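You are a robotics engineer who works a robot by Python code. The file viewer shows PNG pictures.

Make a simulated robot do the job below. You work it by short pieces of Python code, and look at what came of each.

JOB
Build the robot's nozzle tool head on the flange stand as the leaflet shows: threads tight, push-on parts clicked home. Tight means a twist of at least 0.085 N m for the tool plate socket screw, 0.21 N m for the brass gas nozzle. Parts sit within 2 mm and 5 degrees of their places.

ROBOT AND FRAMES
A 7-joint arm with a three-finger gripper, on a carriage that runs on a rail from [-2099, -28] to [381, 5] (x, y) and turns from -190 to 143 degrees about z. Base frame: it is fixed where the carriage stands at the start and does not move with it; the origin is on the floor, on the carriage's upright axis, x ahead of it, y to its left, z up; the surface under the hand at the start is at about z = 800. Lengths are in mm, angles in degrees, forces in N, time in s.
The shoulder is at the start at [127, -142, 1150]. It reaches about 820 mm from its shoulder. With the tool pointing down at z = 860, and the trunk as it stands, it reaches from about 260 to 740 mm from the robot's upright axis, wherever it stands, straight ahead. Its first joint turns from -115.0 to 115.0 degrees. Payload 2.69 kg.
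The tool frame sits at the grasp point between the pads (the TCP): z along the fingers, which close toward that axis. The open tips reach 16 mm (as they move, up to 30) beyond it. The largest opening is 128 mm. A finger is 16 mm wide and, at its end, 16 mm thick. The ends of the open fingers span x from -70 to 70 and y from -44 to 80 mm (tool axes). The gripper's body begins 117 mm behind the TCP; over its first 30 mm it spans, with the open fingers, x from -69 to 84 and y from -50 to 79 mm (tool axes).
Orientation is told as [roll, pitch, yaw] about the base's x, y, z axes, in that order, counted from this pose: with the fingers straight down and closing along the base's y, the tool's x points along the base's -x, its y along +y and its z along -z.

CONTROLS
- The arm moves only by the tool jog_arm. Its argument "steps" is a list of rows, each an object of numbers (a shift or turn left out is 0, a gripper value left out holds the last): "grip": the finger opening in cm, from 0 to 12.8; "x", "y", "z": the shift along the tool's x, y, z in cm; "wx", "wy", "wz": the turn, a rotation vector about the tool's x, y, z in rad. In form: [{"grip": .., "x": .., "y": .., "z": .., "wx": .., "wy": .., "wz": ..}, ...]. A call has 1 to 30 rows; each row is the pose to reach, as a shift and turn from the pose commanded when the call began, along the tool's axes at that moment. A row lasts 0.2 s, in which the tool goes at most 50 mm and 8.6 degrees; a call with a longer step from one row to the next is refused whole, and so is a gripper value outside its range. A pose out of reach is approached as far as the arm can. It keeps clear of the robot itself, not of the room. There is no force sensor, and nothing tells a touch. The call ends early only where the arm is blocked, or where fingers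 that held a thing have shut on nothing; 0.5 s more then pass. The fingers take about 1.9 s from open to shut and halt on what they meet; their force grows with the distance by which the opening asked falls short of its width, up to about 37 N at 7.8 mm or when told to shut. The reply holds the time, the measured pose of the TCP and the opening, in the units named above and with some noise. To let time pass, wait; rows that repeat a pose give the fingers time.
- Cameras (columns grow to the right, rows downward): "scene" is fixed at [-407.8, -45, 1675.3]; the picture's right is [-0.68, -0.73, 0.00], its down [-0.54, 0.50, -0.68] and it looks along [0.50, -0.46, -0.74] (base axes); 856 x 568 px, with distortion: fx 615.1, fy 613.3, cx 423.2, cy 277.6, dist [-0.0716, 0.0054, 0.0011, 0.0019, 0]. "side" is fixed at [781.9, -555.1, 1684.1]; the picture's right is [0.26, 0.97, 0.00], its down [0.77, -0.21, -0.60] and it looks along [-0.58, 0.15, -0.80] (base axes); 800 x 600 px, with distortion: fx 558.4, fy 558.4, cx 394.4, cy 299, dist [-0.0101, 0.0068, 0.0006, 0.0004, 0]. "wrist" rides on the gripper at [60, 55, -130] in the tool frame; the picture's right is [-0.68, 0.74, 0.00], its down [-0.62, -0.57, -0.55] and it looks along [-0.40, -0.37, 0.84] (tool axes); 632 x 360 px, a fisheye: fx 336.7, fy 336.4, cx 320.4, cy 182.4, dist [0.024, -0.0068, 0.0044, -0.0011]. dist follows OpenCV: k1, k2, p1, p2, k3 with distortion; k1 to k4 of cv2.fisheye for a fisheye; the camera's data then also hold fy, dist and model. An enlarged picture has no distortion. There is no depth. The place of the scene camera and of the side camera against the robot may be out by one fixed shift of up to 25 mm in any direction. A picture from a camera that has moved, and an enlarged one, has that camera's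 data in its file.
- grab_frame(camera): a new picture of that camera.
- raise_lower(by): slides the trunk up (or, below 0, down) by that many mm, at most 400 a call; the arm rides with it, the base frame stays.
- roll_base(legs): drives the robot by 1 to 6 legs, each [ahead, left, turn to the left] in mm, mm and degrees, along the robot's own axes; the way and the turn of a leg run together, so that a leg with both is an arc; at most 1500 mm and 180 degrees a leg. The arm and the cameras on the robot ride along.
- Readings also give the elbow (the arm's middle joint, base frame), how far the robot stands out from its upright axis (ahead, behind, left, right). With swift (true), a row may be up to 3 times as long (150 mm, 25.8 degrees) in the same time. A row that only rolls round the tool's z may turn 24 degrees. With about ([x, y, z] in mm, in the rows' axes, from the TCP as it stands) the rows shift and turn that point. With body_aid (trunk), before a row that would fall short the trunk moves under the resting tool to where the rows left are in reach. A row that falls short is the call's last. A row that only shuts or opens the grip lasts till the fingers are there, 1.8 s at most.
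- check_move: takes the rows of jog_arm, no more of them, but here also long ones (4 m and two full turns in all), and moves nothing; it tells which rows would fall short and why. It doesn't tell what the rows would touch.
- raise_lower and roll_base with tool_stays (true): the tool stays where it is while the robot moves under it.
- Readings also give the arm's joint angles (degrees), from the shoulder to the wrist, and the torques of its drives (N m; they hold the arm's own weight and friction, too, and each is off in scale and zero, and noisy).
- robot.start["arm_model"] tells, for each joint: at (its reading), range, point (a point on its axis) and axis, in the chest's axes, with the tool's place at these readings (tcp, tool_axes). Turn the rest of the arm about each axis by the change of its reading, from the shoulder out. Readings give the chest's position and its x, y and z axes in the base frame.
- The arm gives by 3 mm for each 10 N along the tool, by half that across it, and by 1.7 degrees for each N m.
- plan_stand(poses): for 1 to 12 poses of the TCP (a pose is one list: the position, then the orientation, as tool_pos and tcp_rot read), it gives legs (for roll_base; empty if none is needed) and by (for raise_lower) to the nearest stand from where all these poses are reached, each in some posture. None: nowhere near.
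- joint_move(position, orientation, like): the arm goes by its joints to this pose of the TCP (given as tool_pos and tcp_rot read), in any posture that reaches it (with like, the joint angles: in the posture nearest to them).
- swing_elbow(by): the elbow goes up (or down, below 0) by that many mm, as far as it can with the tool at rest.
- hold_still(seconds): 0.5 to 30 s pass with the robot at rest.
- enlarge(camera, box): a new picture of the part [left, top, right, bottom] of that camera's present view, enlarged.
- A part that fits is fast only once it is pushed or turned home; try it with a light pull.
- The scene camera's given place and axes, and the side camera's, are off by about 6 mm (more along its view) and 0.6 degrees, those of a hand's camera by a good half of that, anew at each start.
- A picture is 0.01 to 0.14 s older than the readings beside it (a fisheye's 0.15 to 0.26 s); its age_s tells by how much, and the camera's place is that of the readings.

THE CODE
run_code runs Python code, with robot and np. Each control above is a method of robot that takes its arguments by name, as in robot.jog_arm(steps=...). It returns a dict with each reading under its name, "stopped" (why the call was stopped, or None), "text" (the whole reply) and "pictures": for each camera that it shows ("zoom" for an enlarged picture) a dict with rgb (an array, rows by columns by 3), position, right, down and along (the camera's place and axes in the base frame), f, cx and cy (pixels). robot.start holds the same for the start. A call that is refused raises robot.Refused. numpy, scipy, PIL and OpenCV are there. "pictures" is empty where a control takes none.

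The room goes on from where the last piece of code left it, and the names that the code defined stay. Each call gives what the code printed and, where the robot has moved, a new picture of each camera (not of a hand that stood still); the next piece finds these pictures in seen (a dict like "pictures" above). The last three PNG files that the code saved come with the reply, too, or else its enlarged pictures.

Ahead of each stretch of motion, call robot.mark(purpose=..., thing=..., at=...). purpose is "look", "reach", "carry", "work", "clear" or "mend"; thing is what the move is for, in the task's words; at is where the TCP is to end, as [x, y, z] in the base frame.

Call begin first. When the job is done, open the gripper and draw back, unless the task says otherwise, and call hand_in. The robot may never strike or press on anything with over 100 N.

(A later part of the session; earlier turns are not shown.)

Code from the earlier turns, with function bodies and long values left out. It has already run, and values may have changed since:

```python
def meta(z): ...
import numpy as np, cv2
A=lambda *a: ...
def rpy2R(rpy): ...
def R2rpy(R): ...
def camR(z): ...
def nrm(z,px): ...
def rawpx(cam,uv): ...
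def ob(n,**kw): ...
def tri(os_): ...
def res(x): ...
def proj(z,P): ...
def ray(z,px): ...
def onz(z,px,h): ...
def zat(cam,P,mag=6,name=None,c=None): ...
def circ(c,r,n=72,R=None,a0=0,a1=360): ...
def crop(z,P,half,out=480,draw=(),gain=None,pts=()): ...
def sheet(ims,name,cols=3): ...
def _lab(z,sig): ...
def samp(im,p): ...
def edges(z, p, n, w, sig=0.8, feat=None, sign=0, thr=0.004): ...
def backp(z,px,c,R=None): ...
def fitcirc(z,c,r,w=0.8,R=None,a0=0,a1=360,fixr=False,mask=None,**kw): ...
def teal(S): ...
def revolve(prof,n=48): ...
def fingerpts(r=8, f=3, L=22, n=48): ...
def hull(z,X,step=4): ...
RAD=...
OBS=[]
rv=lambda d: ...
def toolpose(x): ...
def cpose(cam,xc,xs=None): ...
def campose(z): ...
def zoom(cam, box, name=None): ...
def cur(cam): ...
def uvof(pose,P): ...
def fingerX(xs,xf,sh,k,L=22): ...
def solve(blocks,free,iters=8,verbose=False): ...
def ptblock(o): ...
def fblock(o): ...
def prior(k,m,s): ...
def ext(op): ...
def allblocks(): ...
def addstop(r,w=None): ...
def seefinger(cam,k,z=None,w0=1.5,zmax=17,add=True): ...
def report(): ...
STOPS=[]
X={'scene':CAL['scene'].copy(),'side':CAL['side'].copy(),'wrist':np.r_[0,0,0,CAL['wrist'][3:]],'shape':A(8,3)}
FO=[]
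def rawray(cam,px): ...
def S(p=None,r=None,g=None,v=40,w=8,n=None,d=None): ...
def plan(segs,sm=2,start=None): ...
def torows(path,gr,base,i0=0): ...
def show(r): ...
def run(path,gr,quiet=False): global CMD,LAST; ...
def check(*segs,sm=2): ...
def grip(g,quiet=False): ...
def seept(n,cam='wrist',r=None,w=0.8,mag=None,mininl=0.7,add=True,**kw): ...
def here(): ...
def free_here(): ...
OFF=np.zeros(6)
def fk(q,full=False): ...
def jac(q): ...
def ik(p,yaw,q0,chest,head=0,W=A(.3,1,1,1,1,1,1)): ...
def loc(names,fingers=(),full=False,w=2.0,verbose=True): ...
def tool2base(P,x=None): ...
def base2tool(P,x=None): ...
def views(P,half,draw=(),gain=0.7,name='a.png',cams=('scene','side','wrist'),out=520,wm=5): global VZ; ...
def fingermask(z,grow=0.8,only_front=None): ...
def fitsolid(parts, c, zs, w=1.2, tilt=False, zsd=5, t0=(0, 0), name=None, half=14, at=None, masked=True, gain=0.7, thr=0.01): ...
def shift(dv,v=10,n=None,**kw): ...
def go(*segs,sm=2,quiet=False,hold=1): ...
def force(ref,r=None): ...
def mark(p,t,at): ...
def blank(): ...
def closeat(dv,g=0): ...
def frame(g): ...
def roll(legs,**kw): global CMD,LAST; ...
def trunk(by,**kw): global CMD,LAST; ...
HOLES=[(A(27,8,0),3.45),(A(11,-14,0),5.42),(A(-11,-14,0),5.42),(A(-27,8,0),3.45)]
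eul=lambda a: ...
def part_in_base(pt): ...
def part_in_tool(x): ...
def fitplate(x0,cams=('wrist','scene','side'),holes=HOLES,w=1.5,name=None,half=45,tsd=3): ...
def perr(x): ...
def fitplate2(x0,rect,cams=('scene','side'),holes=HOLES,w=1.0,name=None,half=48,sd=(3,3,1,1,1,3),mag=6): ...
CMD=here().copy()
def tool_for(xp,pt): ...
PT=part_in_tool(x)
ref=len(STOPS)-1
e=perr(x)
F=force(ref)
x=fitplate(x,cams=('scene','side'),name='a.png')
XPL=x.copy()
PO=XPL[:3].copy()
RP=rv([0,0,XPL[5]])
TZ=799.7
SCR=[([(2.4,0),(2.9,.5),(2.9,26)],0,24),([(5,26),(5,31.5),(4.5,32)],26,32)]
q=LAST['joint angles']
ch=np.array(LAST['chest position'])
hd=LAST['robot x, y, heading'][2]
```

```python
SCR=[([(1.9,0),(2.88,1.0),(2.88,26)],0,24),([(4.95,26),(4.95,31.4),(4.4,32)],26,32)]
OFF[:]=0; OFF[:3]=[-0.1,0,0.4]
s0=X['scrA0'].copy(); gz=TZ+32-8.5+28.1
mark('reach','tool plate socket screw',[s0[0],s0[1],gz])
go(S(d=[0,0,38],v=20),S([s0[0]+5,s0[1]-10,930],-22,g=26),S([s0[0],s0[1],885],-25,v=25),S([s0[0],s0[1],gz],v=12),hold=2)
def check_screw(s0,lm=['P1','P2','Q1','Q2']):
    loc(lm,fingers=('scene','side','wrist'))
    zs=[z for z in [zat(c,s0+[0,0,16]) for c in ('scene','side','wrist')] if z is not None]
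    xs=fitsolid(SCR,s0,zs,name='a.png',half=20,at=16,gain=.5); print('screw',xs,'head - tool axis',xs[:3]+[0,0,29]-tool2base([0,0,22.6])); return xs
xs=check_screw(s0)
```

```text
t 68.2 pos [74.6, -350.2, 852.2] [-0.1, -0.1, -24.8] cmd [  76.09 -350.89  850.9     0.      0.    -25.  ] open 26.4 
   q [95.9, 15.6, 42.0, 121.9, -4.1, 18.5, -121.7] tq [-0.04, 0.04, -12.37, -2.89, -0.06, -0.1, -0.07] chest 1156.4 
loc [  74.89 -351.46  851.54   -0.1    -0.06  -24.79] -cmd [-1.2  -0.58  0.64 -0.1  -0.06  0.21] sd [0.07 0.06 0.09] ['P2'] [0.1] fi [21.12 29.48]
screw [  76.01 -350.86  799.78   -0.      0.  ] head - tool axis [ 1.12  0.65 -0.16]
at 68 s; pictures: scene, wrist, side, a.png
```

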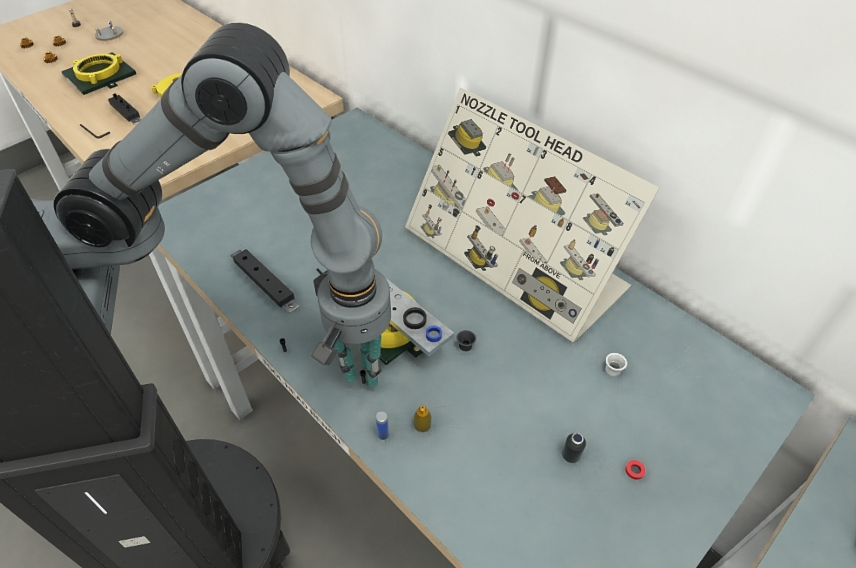

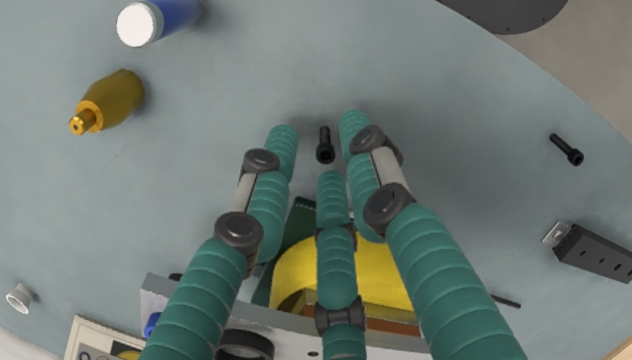

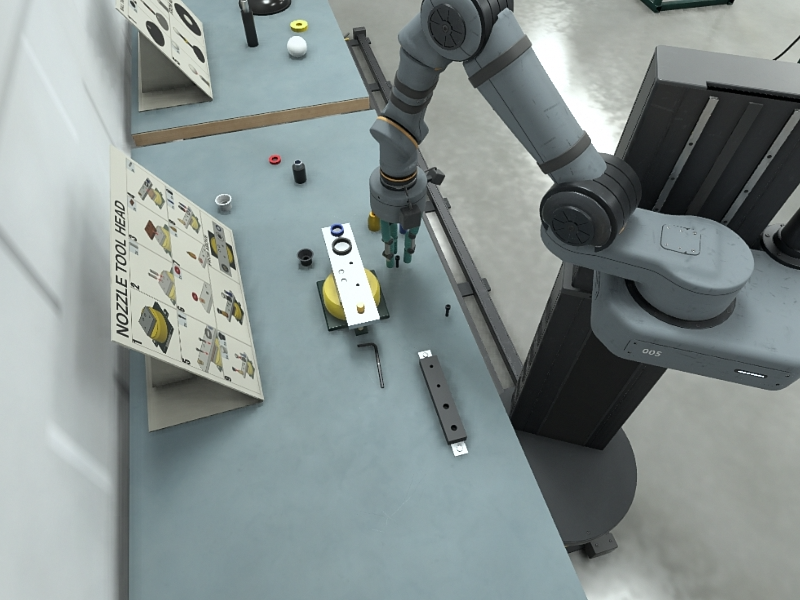

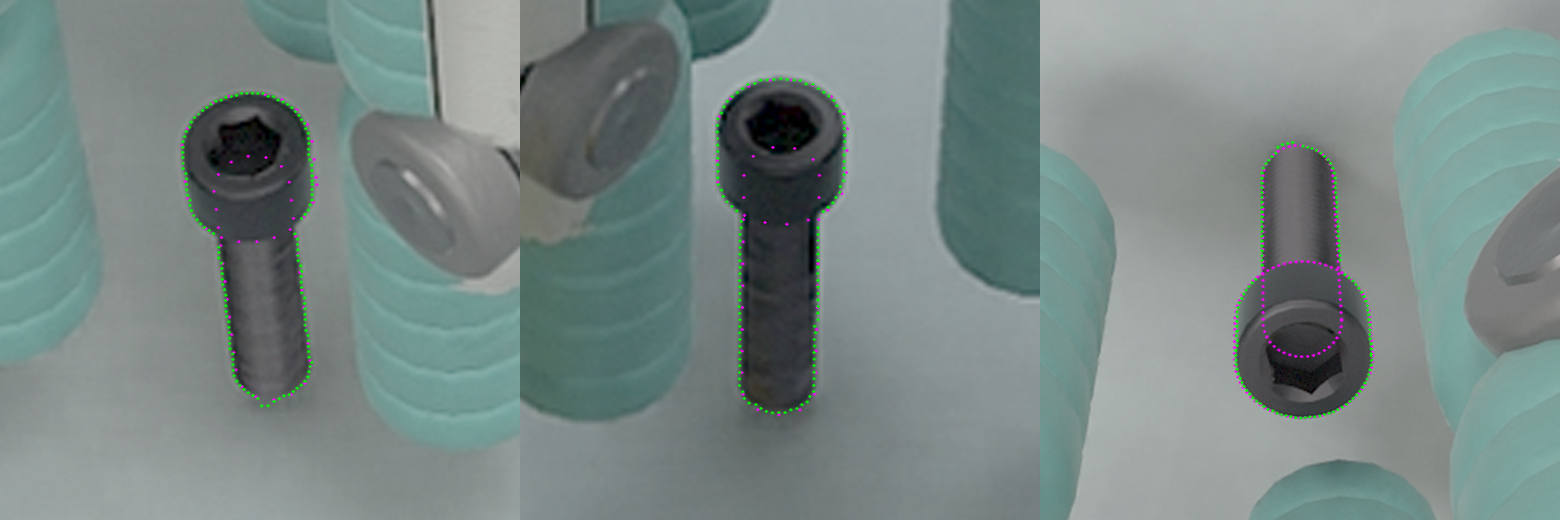

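```python
def headerr(xs): return xs[:3]+[0,0,29]-tool2base([0,0,22.6])
he=headerr(xs); go(S(d=[he[0]*.8,he[1]*.8,0],n=1,g=15),sm=1)
xs=check_screw(s0); he=headerr(xs)
assert np.hypot(*he[:2])<1.0
r=closeat([he[0]*.5,he[1]*.5,0],0); assert 7<r['opening']<11
scE=here()[2]-TZ; h=X['P2'].copy()
mark('carry','tool plate socket screw',h+[0,0,30])
go(S(d=[0,0,15],v=10),S([s0[0]+6,s0[1]-20,h[2]+scE+18],v=35),S(h+[0,0,scE+18],v=30),S(h+[0,0,scE+2.5],v=8),hold=2)
LP=['P1','Q1','Q2','rack3','rack2']
loc(LP,fingers=('scene','side','wrist'))
e=tool2base([0,0,scE]); zs=[zat(c,e+[0,0,12]) for c in ('scene','side','wrist')]
xs=fitsolid(SCR,e,zs,name='b.png',half=22,at=14,gain=.5,tilt=True,w=1.5); tp=base2tool(xs[:3]); print(xs[:3]-h,xs[3:],tp,base2tool(xs[:3]+rv([xs[3],xs[4],0])@A(0,0,29))); ref=len(STOPS)-1
```

```text
t 69.2 pos [76.2, -352.1, 851.0] [-0.2, -0.1, -24.8] cmd [  76.98 -350.37  850.9     0.      0.    -25.  ] open 15.5 
   q [95.7, 15.7, 42.1, 122.2, -4.0, 18.0, -121.5] tq [0.04, 0.07, -12.13, -3.06, -0.07, 0.07, -0.06] chest 1156.4 
loc [  76.25 -351.53  850.6    -0.16   -0.05  -24.77] -cmd [-0.73 -1.16 -0.3  -0.16 -0.05  0.23] sd [0.07 0.06 0.09] ['P2'] [0.1] fi [15.59 28.62]
screw [  76.08 -350.85  799.77    0.     -0.  ] head - tool axis [-0.16  0.74  0.78]
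t 70.1 pos [77.2, -350.0, 851.0] [-0.2, -0.1, -24.8] cmd [  76.9  -349.99  850.9     0.      0.    -25.  ] open 9.0 
   q [95.7, 15.8, 42.0, 122.4, -3.9, 17.8, -121.5] tq [0.15, -0.06, -11.9, -3.14, -0.07, 0.05, -0.08] chest 1156.4 
t 72.8 pos [109.6, -449.4, 934.7] [-0.2, -0.1, -24.8] cmd [ 110.07 -450.59  933.61    0.      0.    -25.  ] open 9.4 
   q [89.0, 9.7, 34.6, 106.3, -11.6, 45.4, -115.7] tq [0.14, 0.05, -12.96, -5.02, -0.09, 0.09, -0.11] chest 1156.4 
loc [ 110.1  -450.63  933.86   -0.15   -0.06  -24.77] -cmd [ 0.03 -0.04  0.25 -0.15 -0.06  0.23] sd [0.06 0.06 0.13] ['P1', 'rack3', 'rack2'] [0.2 0.1 0.1] fi [12.34 27.85]
[-0.46 -0.23  2.75] [-0.48  1.79] [ 0.51 -0.28 50.52] [-0.24  0.24 21.53]
at 73 s; pictures: scene, wrist, side, a.png, b.png
```

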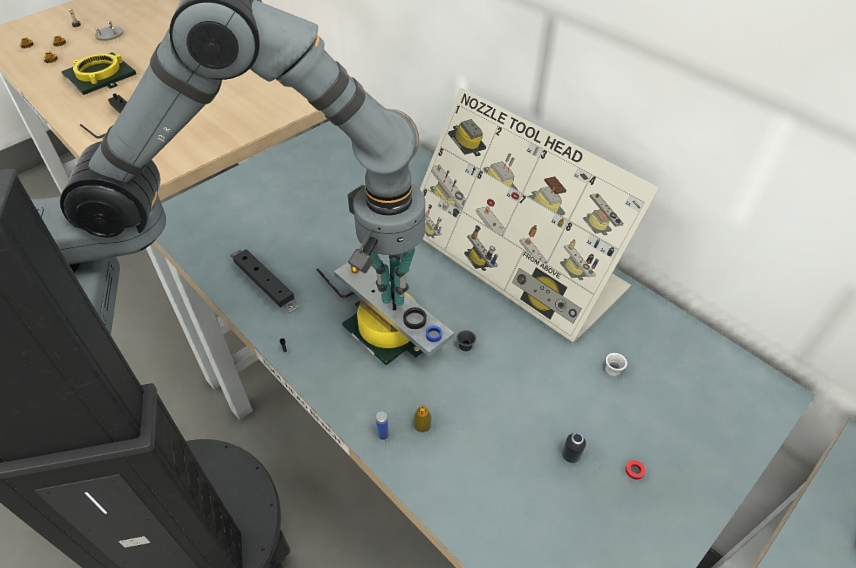

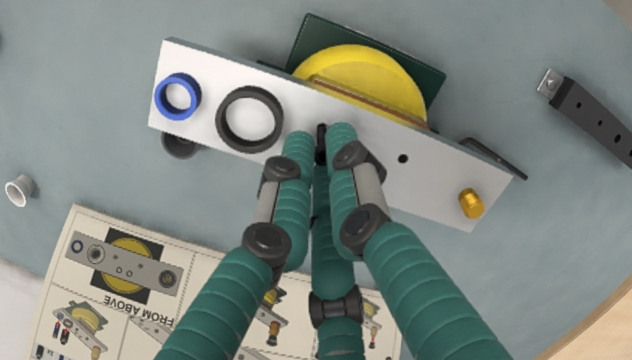

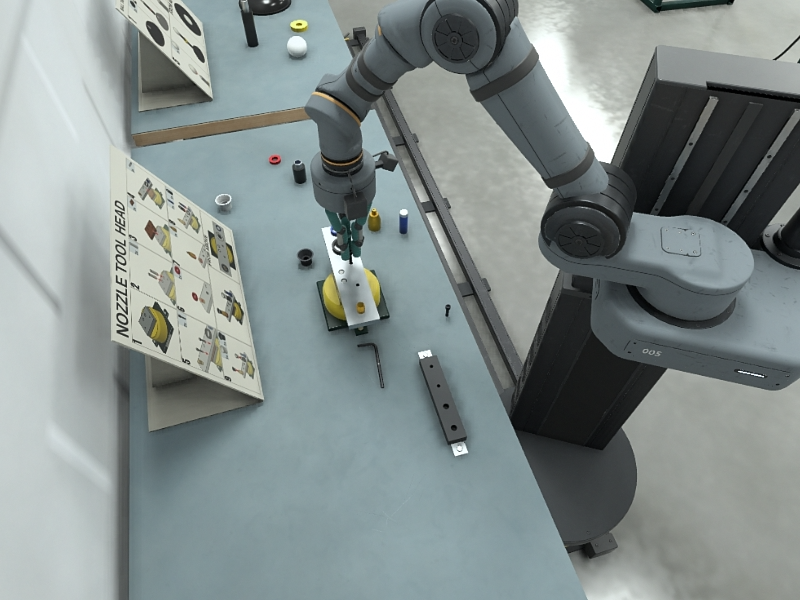

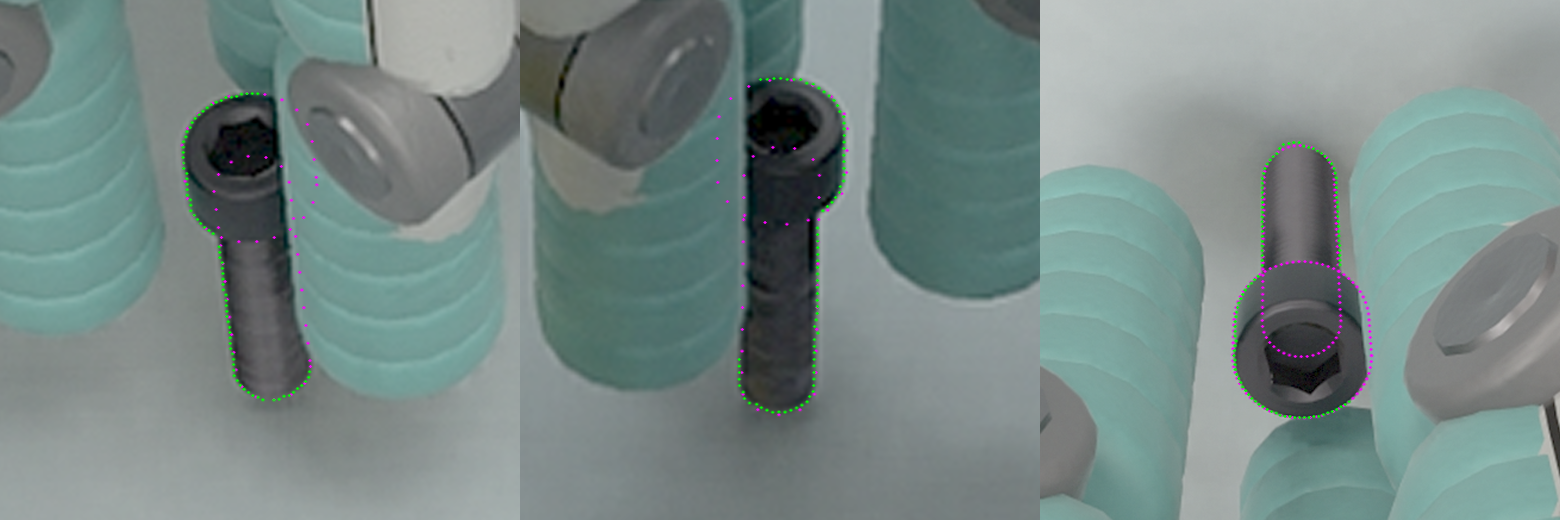

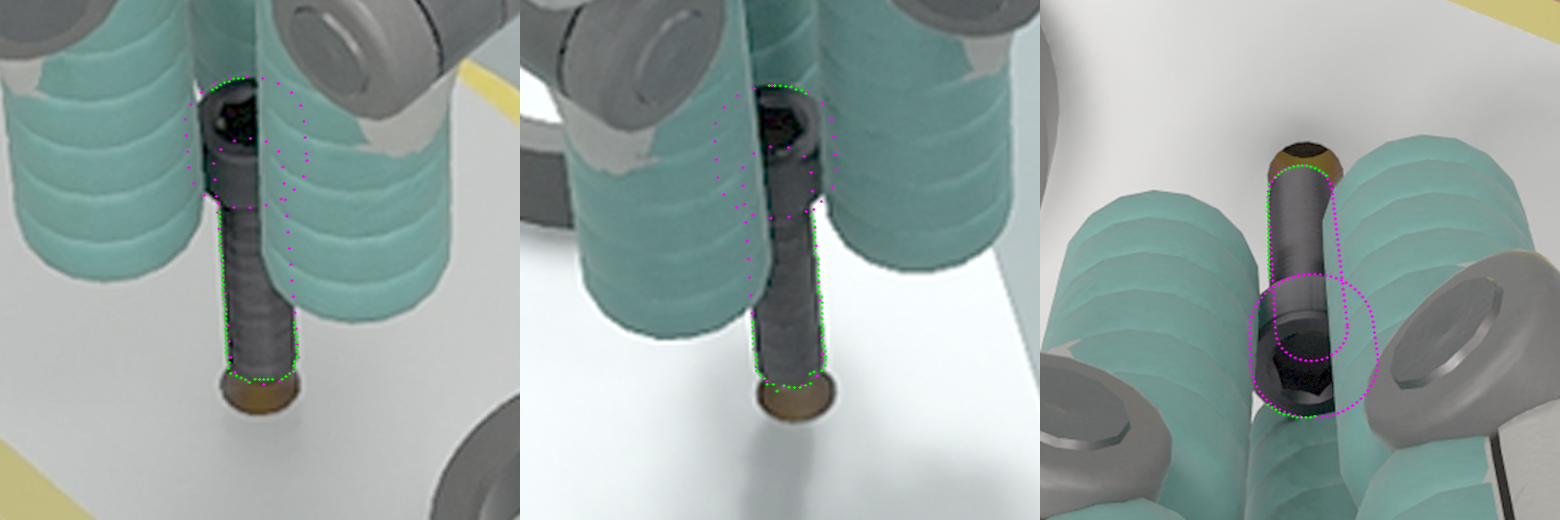

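```python
go(S(d=[0.3,0.2,-1.7],n=1),S(d=[0,0,-7],n=3),sm=1)
loc(LP); e=tool2base(tp); F=force(ref); print('tip',e-h,F)
if (e-h)[2]<-4.5:
    c=tool2base(tp*[.6,.6,1])-h
    go(S(d=[-c[0]*.8,-c[1]*.8+.1,-3],n=1),S(d=[0,0,-(21.25+1.0+(e-h)[2])+3],n=5),sm=1)
    loc(LP); e=tool2base(tp); F=force(ref); print('tip',e-h,F)
views(h+[0,0,6],16,draw=[circ(e+[0,0,31.4],4.95,30),circ(h,3.45,16)],gain=.5)
```

```text
t 74.1 pos [111.3, -450.9, 926.4] [-0.1, -0.1, -24.8] cmd [ 110.37 -450.39  924.91    0.      0.    -25.  ] open 9.4 
   q [88.7, 9.9, 35.7, 106.7, -11.1, 43.5, -115.1] tq [0.07, 0.15, -13.02, -4.74, -0.03, 0.07, -0.13] chest 1156.4 
loc [ 110.71 -450.38  925.85   -0.11   -0.1   -24.77] -cmd [ 0.34  0.01  0.94 -0.11 -0.1   0.23] sd [0.14 0.18 0.32] ['P1', 'rack3', 'rack2'] [0.1 0.1 0.1] fi [12.7  27.83]
tip [ 0.2   0.04 -5.26] [-0.13  0.12  0.27]
t 75.8 pos [110.1, -450.8, 909.3] [-0.2, -0.1, -24.8] cmd [ 110.03 -450.33  907.92    0.      0.    -25.  ] open 9.4 
   q [88.6, 10.3, 38.1, 107.1, -10.1, 40.2, -114.5] tq [0.11, 0.27, -11.79, -3.78, -0.12, 0.17, 0.0] chest 1156.5 
loc [ 109.85 -450.4   909.72   -0.15   -0.15  -24.78] -cmd [-0.18 -0.07  1.8  -0.15 -0.15  0.22] sd [0.15 0.18 0.3 ] ['P1', 'rack3', 'rack2'] [0.  0.1 0.1] fi [12.7  27.83]
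tip [ -0.64  -0.03 -21.39] [-0.18 -0.58  3.51]
at 76 s; pictures: scene, wrist, side, a.png
```

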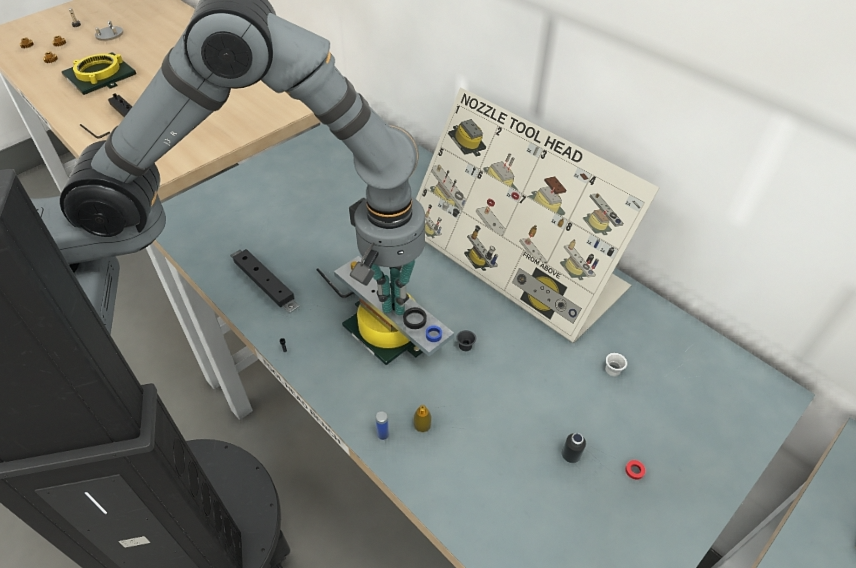

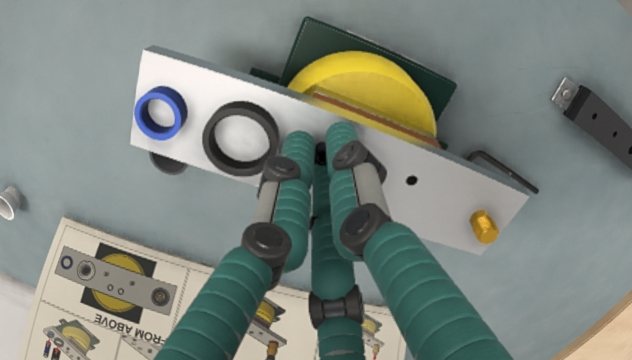

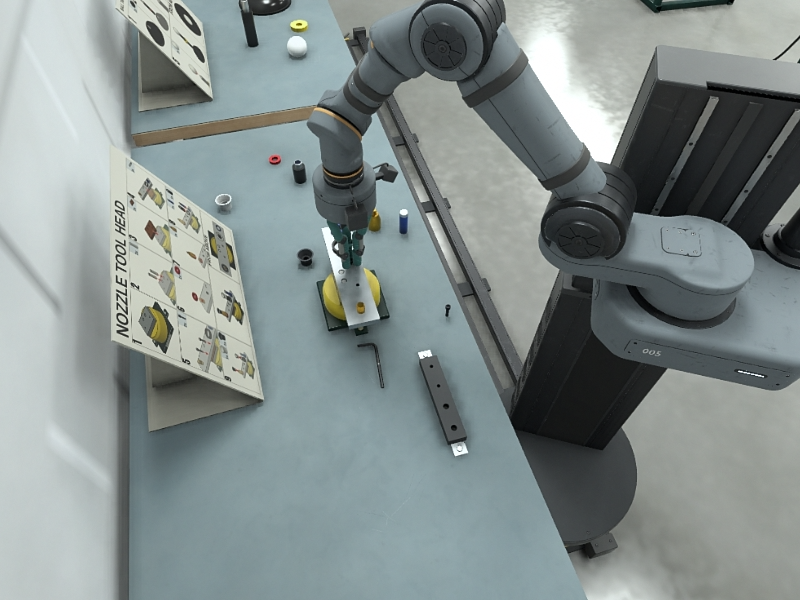

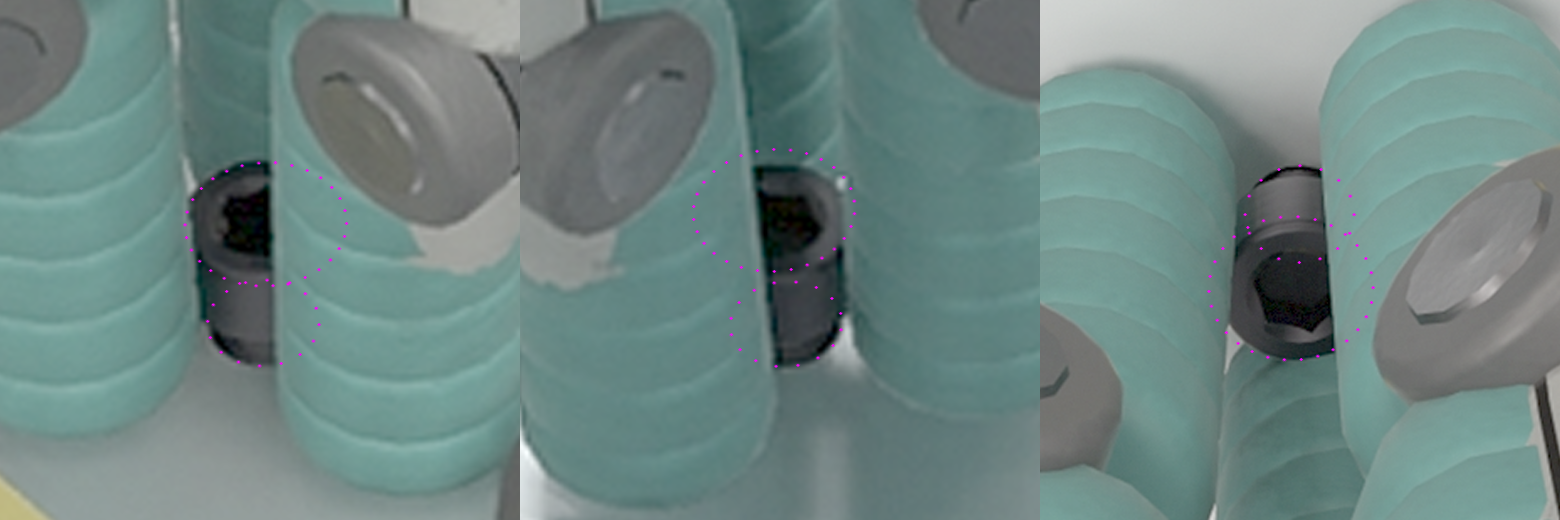

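```python
def spinrows(deg,step=23.5):
    n=int(np.ceil(abs(deg)/step))
    if n>=3: w=np.r_[.5,np.ones(n-1),.5]
    else: w=np.ones(n)
    return np.cumsum(w)/w.sum()*deg
def rawrun(rows,dyaw=0,dz=0,quiet=False):
    global CMD,LAST
    r=robot.jog_arm(steps=rows); CMD=CMD+[0,0,dz,0,0,dyaw]; LAST=r; k=addstop(r); STOPS[k]['cmd']=CMD.copy()
    dy=round((CMD[5]-STOPS[k]['read'][5])/360)*360; STOPS[k]['read'][5]+=dy; X['st%d'%k][5]+=dy
    if not quiet or r['stopped']: show(r)
    if r['stopped']: print(r['text']); raise RuntimeError('stopped')
    return r
def spin(deg,step=23.5,**kw):
    # deg>0: clockwise seen from above
    return rawrun([{'wz':float(np.radians(a))} for a in spinrows(deg,step)],-deg,**kw)
print(robot.check_move(steps=[{'wz':float(np.radians(a))} for a in spinrows(275)])['text'])
mark('work','tool plate socket screw',h+[0,0,29])
for a in (120,155):
    spin(a); loc(LP,fingers=('scene','side','wrist')); print('tip',tool2base(tp)-h,force(ref))
    if abs(LAST['joint torques'][6]+0.07)>0.25: break
e=tool2base(tp*[0,0,1])
views(h+[0,0,6],16,draw=[circ(e+[0,0,31.4],4.95,30),circ(h,3.45,16)],gain=.5)
```

```text
every row is in reach
t 77.6 pos [110.2, -451.0, 909.0] [0.2, -0.2, -145.1] cmd [ 110.03 -450.33  907.92    0.      0.   -145.  ] open 9.4 
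   q [71.2, 34.3, 40.6, 101.5, -11.1, 43.9, -1.8] tq [0.13, 1.08, -12.36, -4.29, -0.02, -0.04, -0.06] chest 1156.4 
loc [ 110.32 -447.69  909.62    0.17   -0.13 -145.01] -cmd [ 0.29  2.64  1.7   0.17 -0.13 -0.01] sd [0.06 0.08 0.21] ['P1', 'Q1'] [ 0.4 12.1] fi [12.39 27.61]
tip [  0.6    3.23 -21.5 ] [0.36 0.06 2.47]
t 79.5 pos [110.0, -449.8, 908.5] [0.1, 0.0, 60.4] cmd [ 110.03 -450.33  907.92    0.      0.   -300.  ] open 9.4 
   q [54.1, 56.0, 45.8, 89.9, -13.7, 51.5, 146.2] tq [0.16, 0.32, -14.5, -5.41, -0.13, 0.06, -0.11] chest 1156.6 
loc [ 109.97 -450.7   908.73    0.1     0.02 -299.55] -cmd [-0.06 -0.36  0.81  0.1   0.02  0.45] sd [0.08 0.06 0.16] [] [] fi [12.41 27.74]
tip [ -0.1   -0.66 -22.39] [ 0.13 -0.23 -3.37]
at 79 s; pictures: scene, wrist, side, a.png
```

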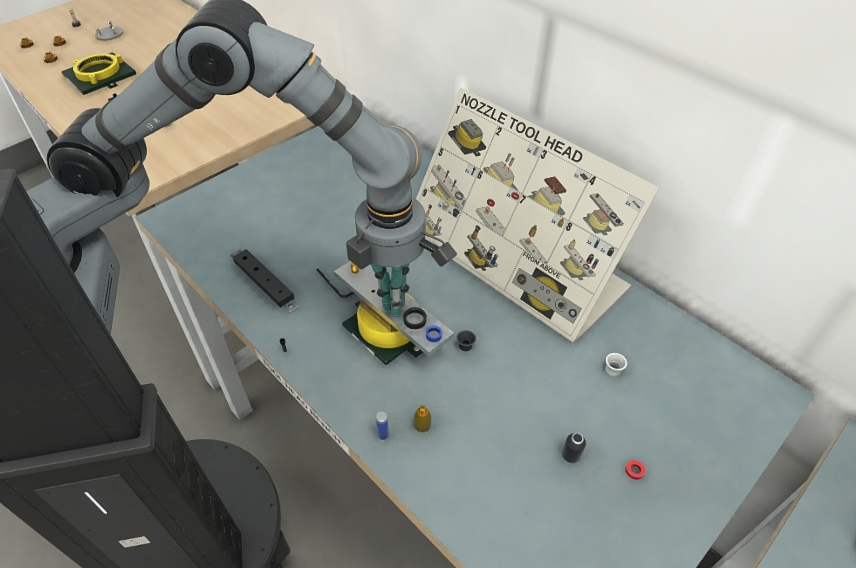

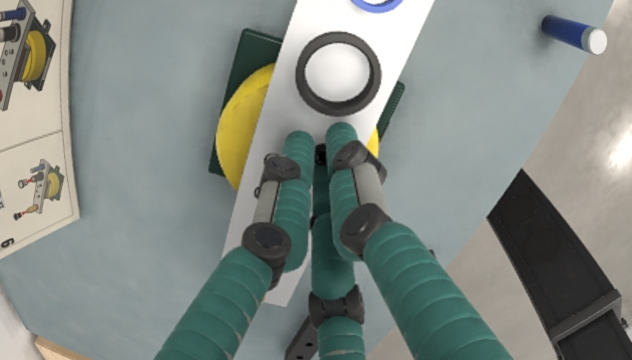

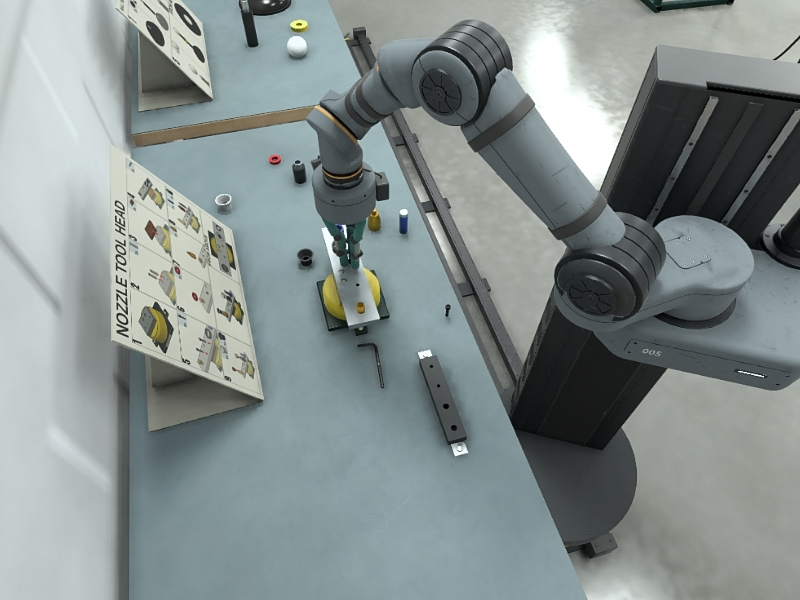

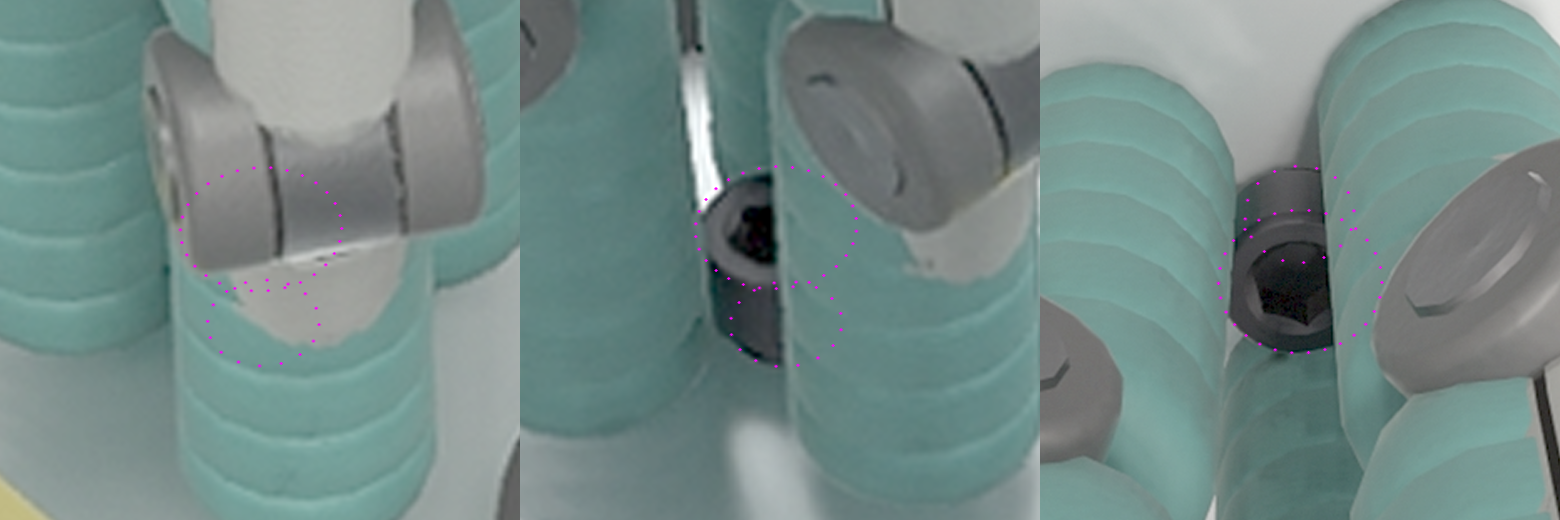

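```python
bad=len(STOPS)-2; OBS[:]=[o for o in OBS if o['stop']!=bad]; FO[:]=[o for o in FO if o['stop']!=bad]
_run=run
def run(path,gr,quiet=False):
    r=_run(path,gr,quiet); k=len(STOPS)-1; dy=round((CMD[5]-STOPS[k]['read'][5])/360)*360; STOPS[k]['read'][5]+=dy; X['st%d'%k][5]+=dy; return r
mark('clear','tool plate socket screw',h+[0,0,55])
rawrun([{'z':-0.13},{'z':-0.13,'grip':1.8}],dz=1.3)
s0=X['scrB0'].copy(); OFF[:3]=[-0.2,-0.3,0.4]
mark('reach','second tool plate socket screw',[s0[0],s0[1],gz])
segs=[S(d=[0,0,24],v=12),S([s0[0],s0[1],gz+75],-150,g=26,w=8.4)]
t=check(*segs)
if 'every row' in t:
    go(*segs); loc(['rack3','rack2','rack1','P1'],fingers=('scene','side','wrist')); print(here()[:2]-s0[:2])
    views(X['P2']+[0,0,6],16,draw=[circ(X['P2']+[0,0,9.1],4.95,30),circ(X['P2'],3.45,16)],gain=.5,cams=('scene','side'))
```

```text
t 80.1 pos [110.8, -451.3, 910.7] [0.1, 0.0, 60.4] cmd [ 110.03 -450.33  909.22    0.      0.   -300.  ] open 17.6 
   q [54.0, 55.9, 45.7, 89.9, -13.7, 51.7, 146.3] tq [0.28, -0.02, -14.63, -5.31, -0.05, -0.06, -0.14] chest 1156.6 
22 rows: every row is in reach
t 85.1 pos [216.2, -291.7, 927.6] [0.3, 0.0, -149.7] cmd [ 218.16 -290.62  925.9     0.      0.   -150.  ] open 25.8 
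   q [48.1, 76.3, 21.6, 137.1, -5.6, 24.7, -11.4] tq [0.43, 0.49, -9.32, -3.28, 0.04, -0.12, -0.12] chest 1156.4 
loc [ 216.23 -291.09  926.17    0.27    0.09 -149.77] -cmd [-1.93 -0.47  0.27  0.27  0.09  0.23] sd [0.07 0.06 0.12] ['P1'] [0.3] fi [20.84 29.43]
[-1.73 -0.17]
at 85 s; pictures: scene, wrist, side, a.png
```

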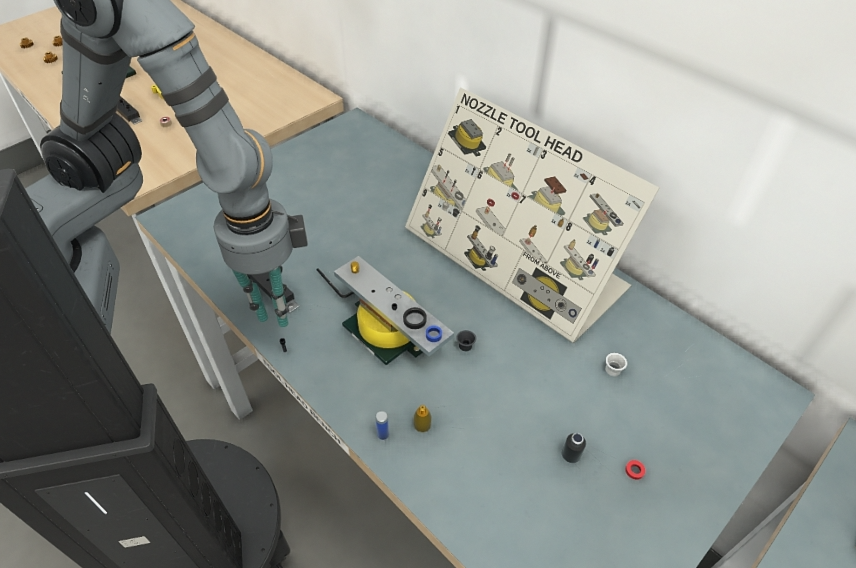

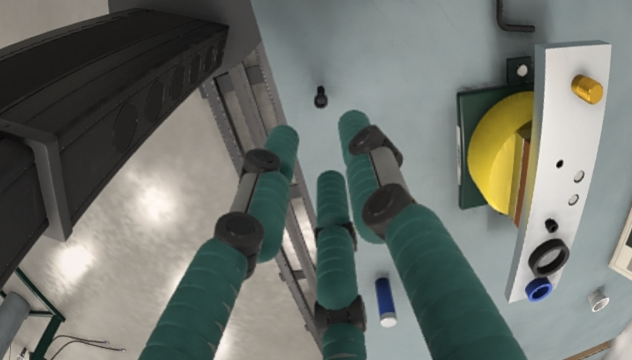

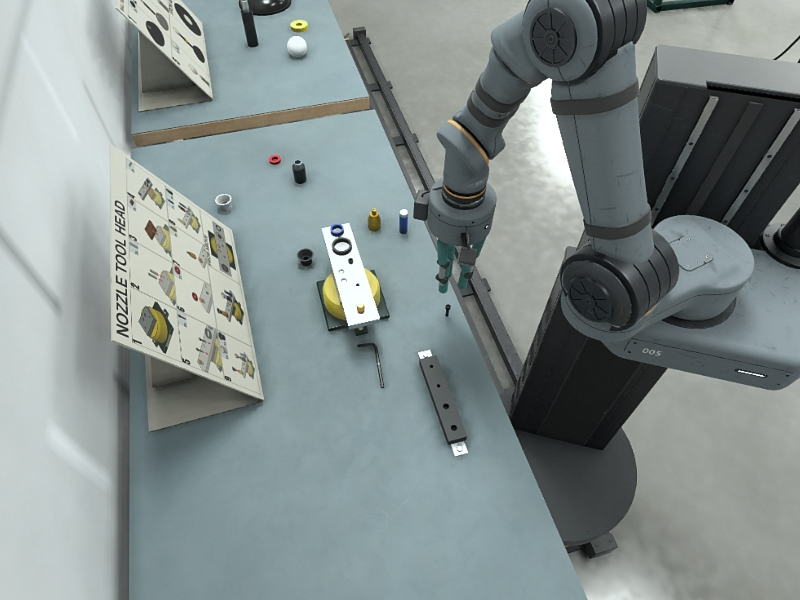

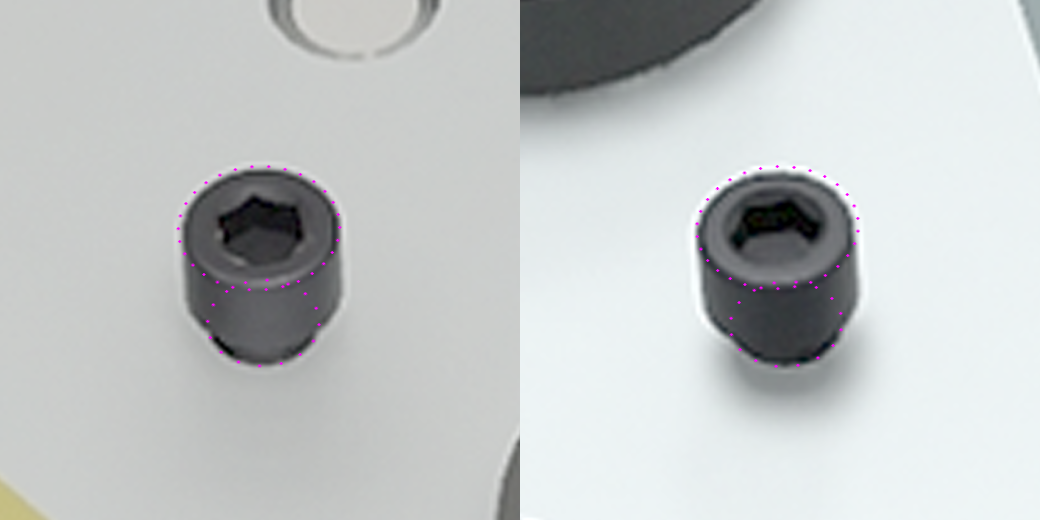

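```python
HEAD=[([(4.9,0),(4.9,5.4),(4.3,6)],1,6)]
def headz(n,z0,name=None,cams=('scene','side','wrist')):
    c=X[n]+[0,0,z0]; zs=[z for z in [zat(cam,c+[0,0,3]) for cam in cams] if z is not None]
    xs=fitsolid(HEAD,c,zs,name=name,half=12,at=3,gain=.5,w=0.9); print('head underside -',n,xs[:3]-X[n]); return xs[:3]
headz('P2',3.5)
x=fitplate(XPL,cams=('scene','side'),holes=HOLES[:3],w=0.6,tsd=0.1); print(perr(x))
trunk(-73)
xs=check_screw(s0,lm=[]); he=headerr(xs)
```

```text
head underside - P2 [ 0.09 -0.25  3.35]
plate fit [ 137.06 -458.24  880.58    0.16   -0.02    0.74] n ['sc', 'sc', 'sc', 'si', 'si', 'si'] res 0.3
[ 0.03  0.03 21.23  0.16 -0.02 -0.03]
t 86.6 pos [217.3, -292.0, 853.8] [0.3, 0.0, -149.7] cmd [ 218.16 -290.62  852.9     0.      0.   -150.  ] open 25.8 
   q [48.2, 76.2, 21.4, 137.2, -5.7, 24.8, -11.3] tq [-0.19, 0.46, -8.91, -3.72, 0.07, -0.13, -0.02] chest 1082.6 
loc [ 216.4  -290.68  853.83    0.28   -0.01 -149.72] -cmd [-1.75 -0.06  0.93  0.28 -0.01  0.28] sd [0.08 0.06 0.15] [] [] fi [20.83 29.46]
screw [ 218.01 -290.97  799.86   -0.      0.  ] head - tool axis [ 1.56 -0.2  -2.37]
at 87 s; pictures: scene, wrist, side, a.png
```

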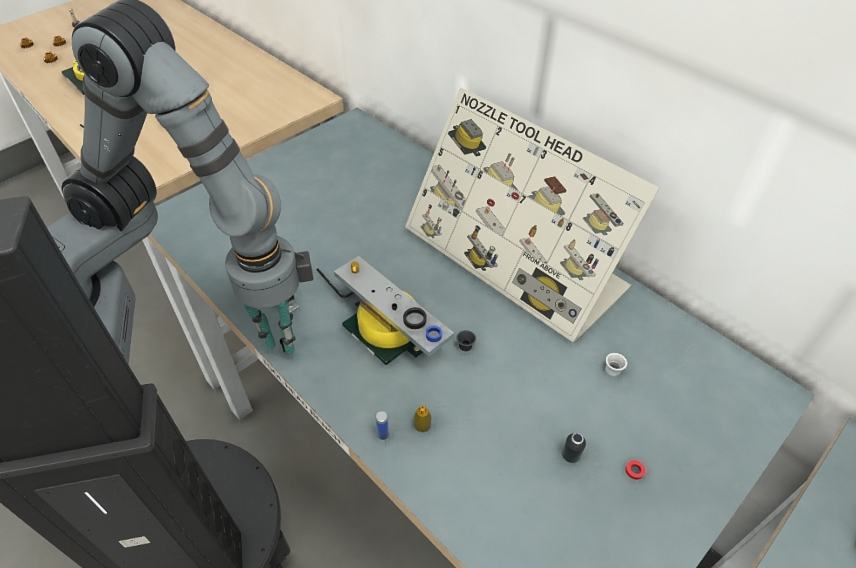

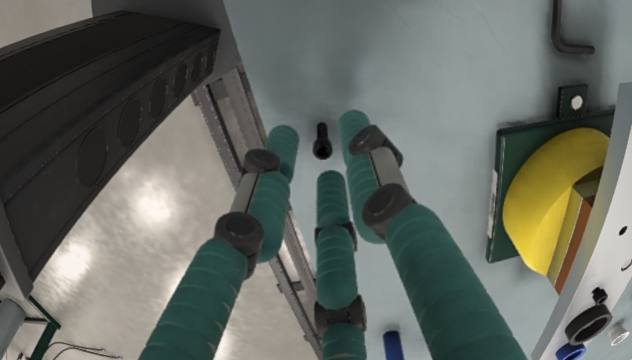

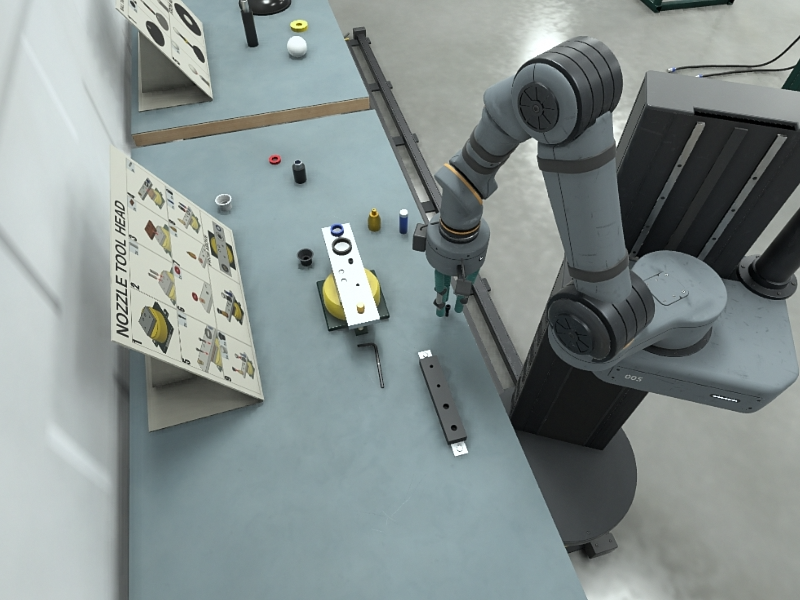

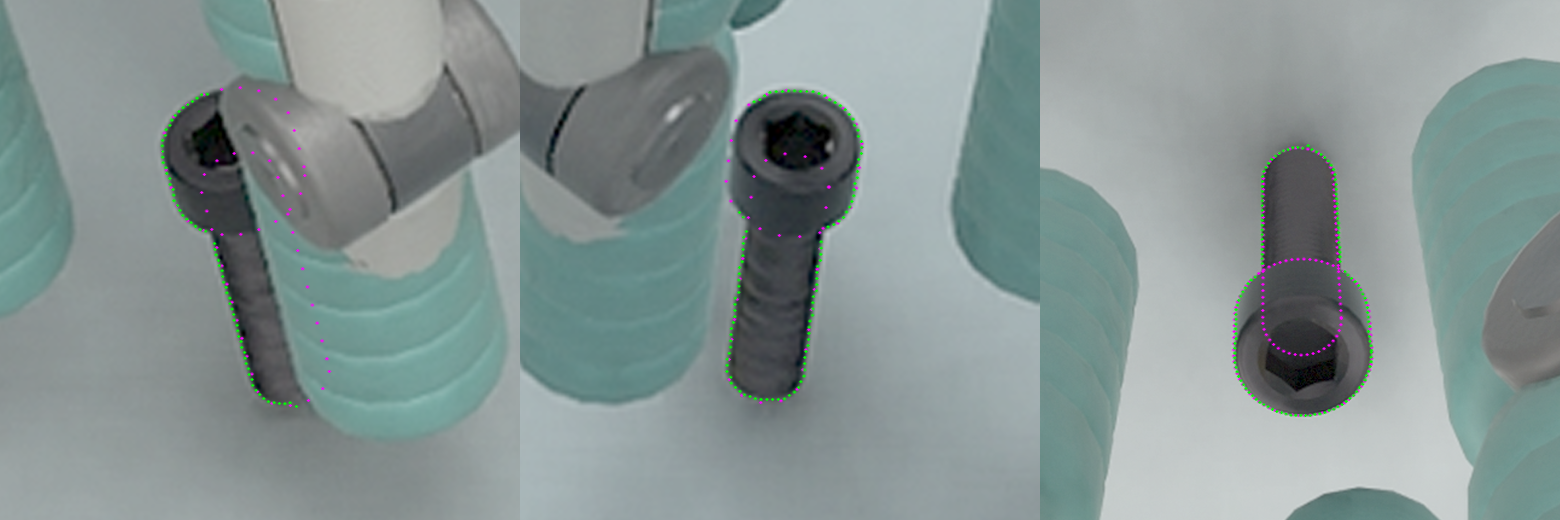

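```python
go(S(d=[he[0]*.8,he[1]*.8,he[2]+0.6],n=1,g=15),sm=1)
xs=check_screw(s0,lm=[]); he=headerr(xs)
assert np.hypot(*he[:2])<1.0
r=closeat([he[0]*.5,he[1]*.5,0],0); assert 7<r['opening']<11
scE=X['st%d'%(len(STOPS)-2)][2]-TZ; h=X['P1'].copy()
mark('carry','second tool plate socket screw',h+[0,0,30])
OFF[:3]=[-0.8,-0.2,0.6]
go(S(d=[0,0,15],v=10),S([s0[0]-12,s0[1]-45,h[2]+scE+22],-100,w=8.4),S(h+[0,0,scE+20],-25,w=8.4),S(h+[0,0,scE+2.5],v=8),hold=2)
LP=['Q1','Q2','rack3','rack2']
loc(['rack3','rack2','rack1'],fingers=('scene','side','wrist'))
e=tool2base([0,0,scE]); zs=[zat(c,e+[0,0,12]) for c in ('scene','side','wrist')]
xs=fitsolid(SCR,e,zs,name='a.png',half=22,at=14,gain=.5,tilt=True,w=1.5); tp=base2tool(xs[:3]); print(xs[:3]-h,xs[3:],tp,base2tool(xs[:3]+rv([xs[3],xs[4],0])@A(0,0,29))); ref=len(STOPS)-1
```

```text
t 87.5 pos [217.1, -289.8, 853.6] [0.3, 0.1, -149.8] cmd [ 219.4  -290.77  851.13    0.      0.   -150.  ] open 14.8 
   q [44.3, 80.6, 22.8, 134.9, -5.9, 25.8, -12.0] tq [0.3, -0.57, -9.59, -3.65, -0.12, 0.02, 0.0] chest 1083.4 
loc [ 217.98 -290.56  851.9     0.29    0.08 -149.77] -cmd [-1.42  0.22  0.77  0.29  0.08  0.23] sd [0.08 0.06 0.16] [] [] fi [15.33 28.59]
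screw [ 217.79 -290.95  800.14   -0.      0.  ] head - tool axis [-0.28 -0.31 -0.16]
t 88.3 pos [217.7, -292.3, 851.5] [0.2, 0.1, -149.8] cmd [ 219.26 -290.93  851.13    0.      0.   -150.  ] open 9.0 
   q [44.3, 80.5, 23.1, 134.8, -5.9, 25.6, -11.9] tq [0.18, 0.03, -9.57, -3.6, -0.04, -0.01, -0.08] chest 1083.4 
t 93.0 pos [163.4, -449.7, 936.2] [0.0, 0.1, -24.6] cmd [ 164.77 -449.7   934.69    0.      0.    -25.  ] open 9.0 
   q [62.5, 40.0, 25.2, 101.8, -16.8, 62.0, -124.3] tq [0.08, 0.09, -12.03, -5.87, -0.11, -0.01, -0.02] chest 1083.4 
loc [ 164.1  -449.77  935.75   -0.03    0.08  -24.51] -cmd [-0.67 -0.07  1.06 -0.03  0.08  0.49] sd [0.08 0.06 0.15] ['rack3', 'rack2', 'rack1'] [0.1 0.1 0. ] fi [12.18 27.81]
[-0.57  0.02  4.33] [-0.25  1.26] [ 0.53 -0.36 50.83] [ 0.04  0.   21.84]
at 93 s; pictures: scene, wrist, side, a.png
```

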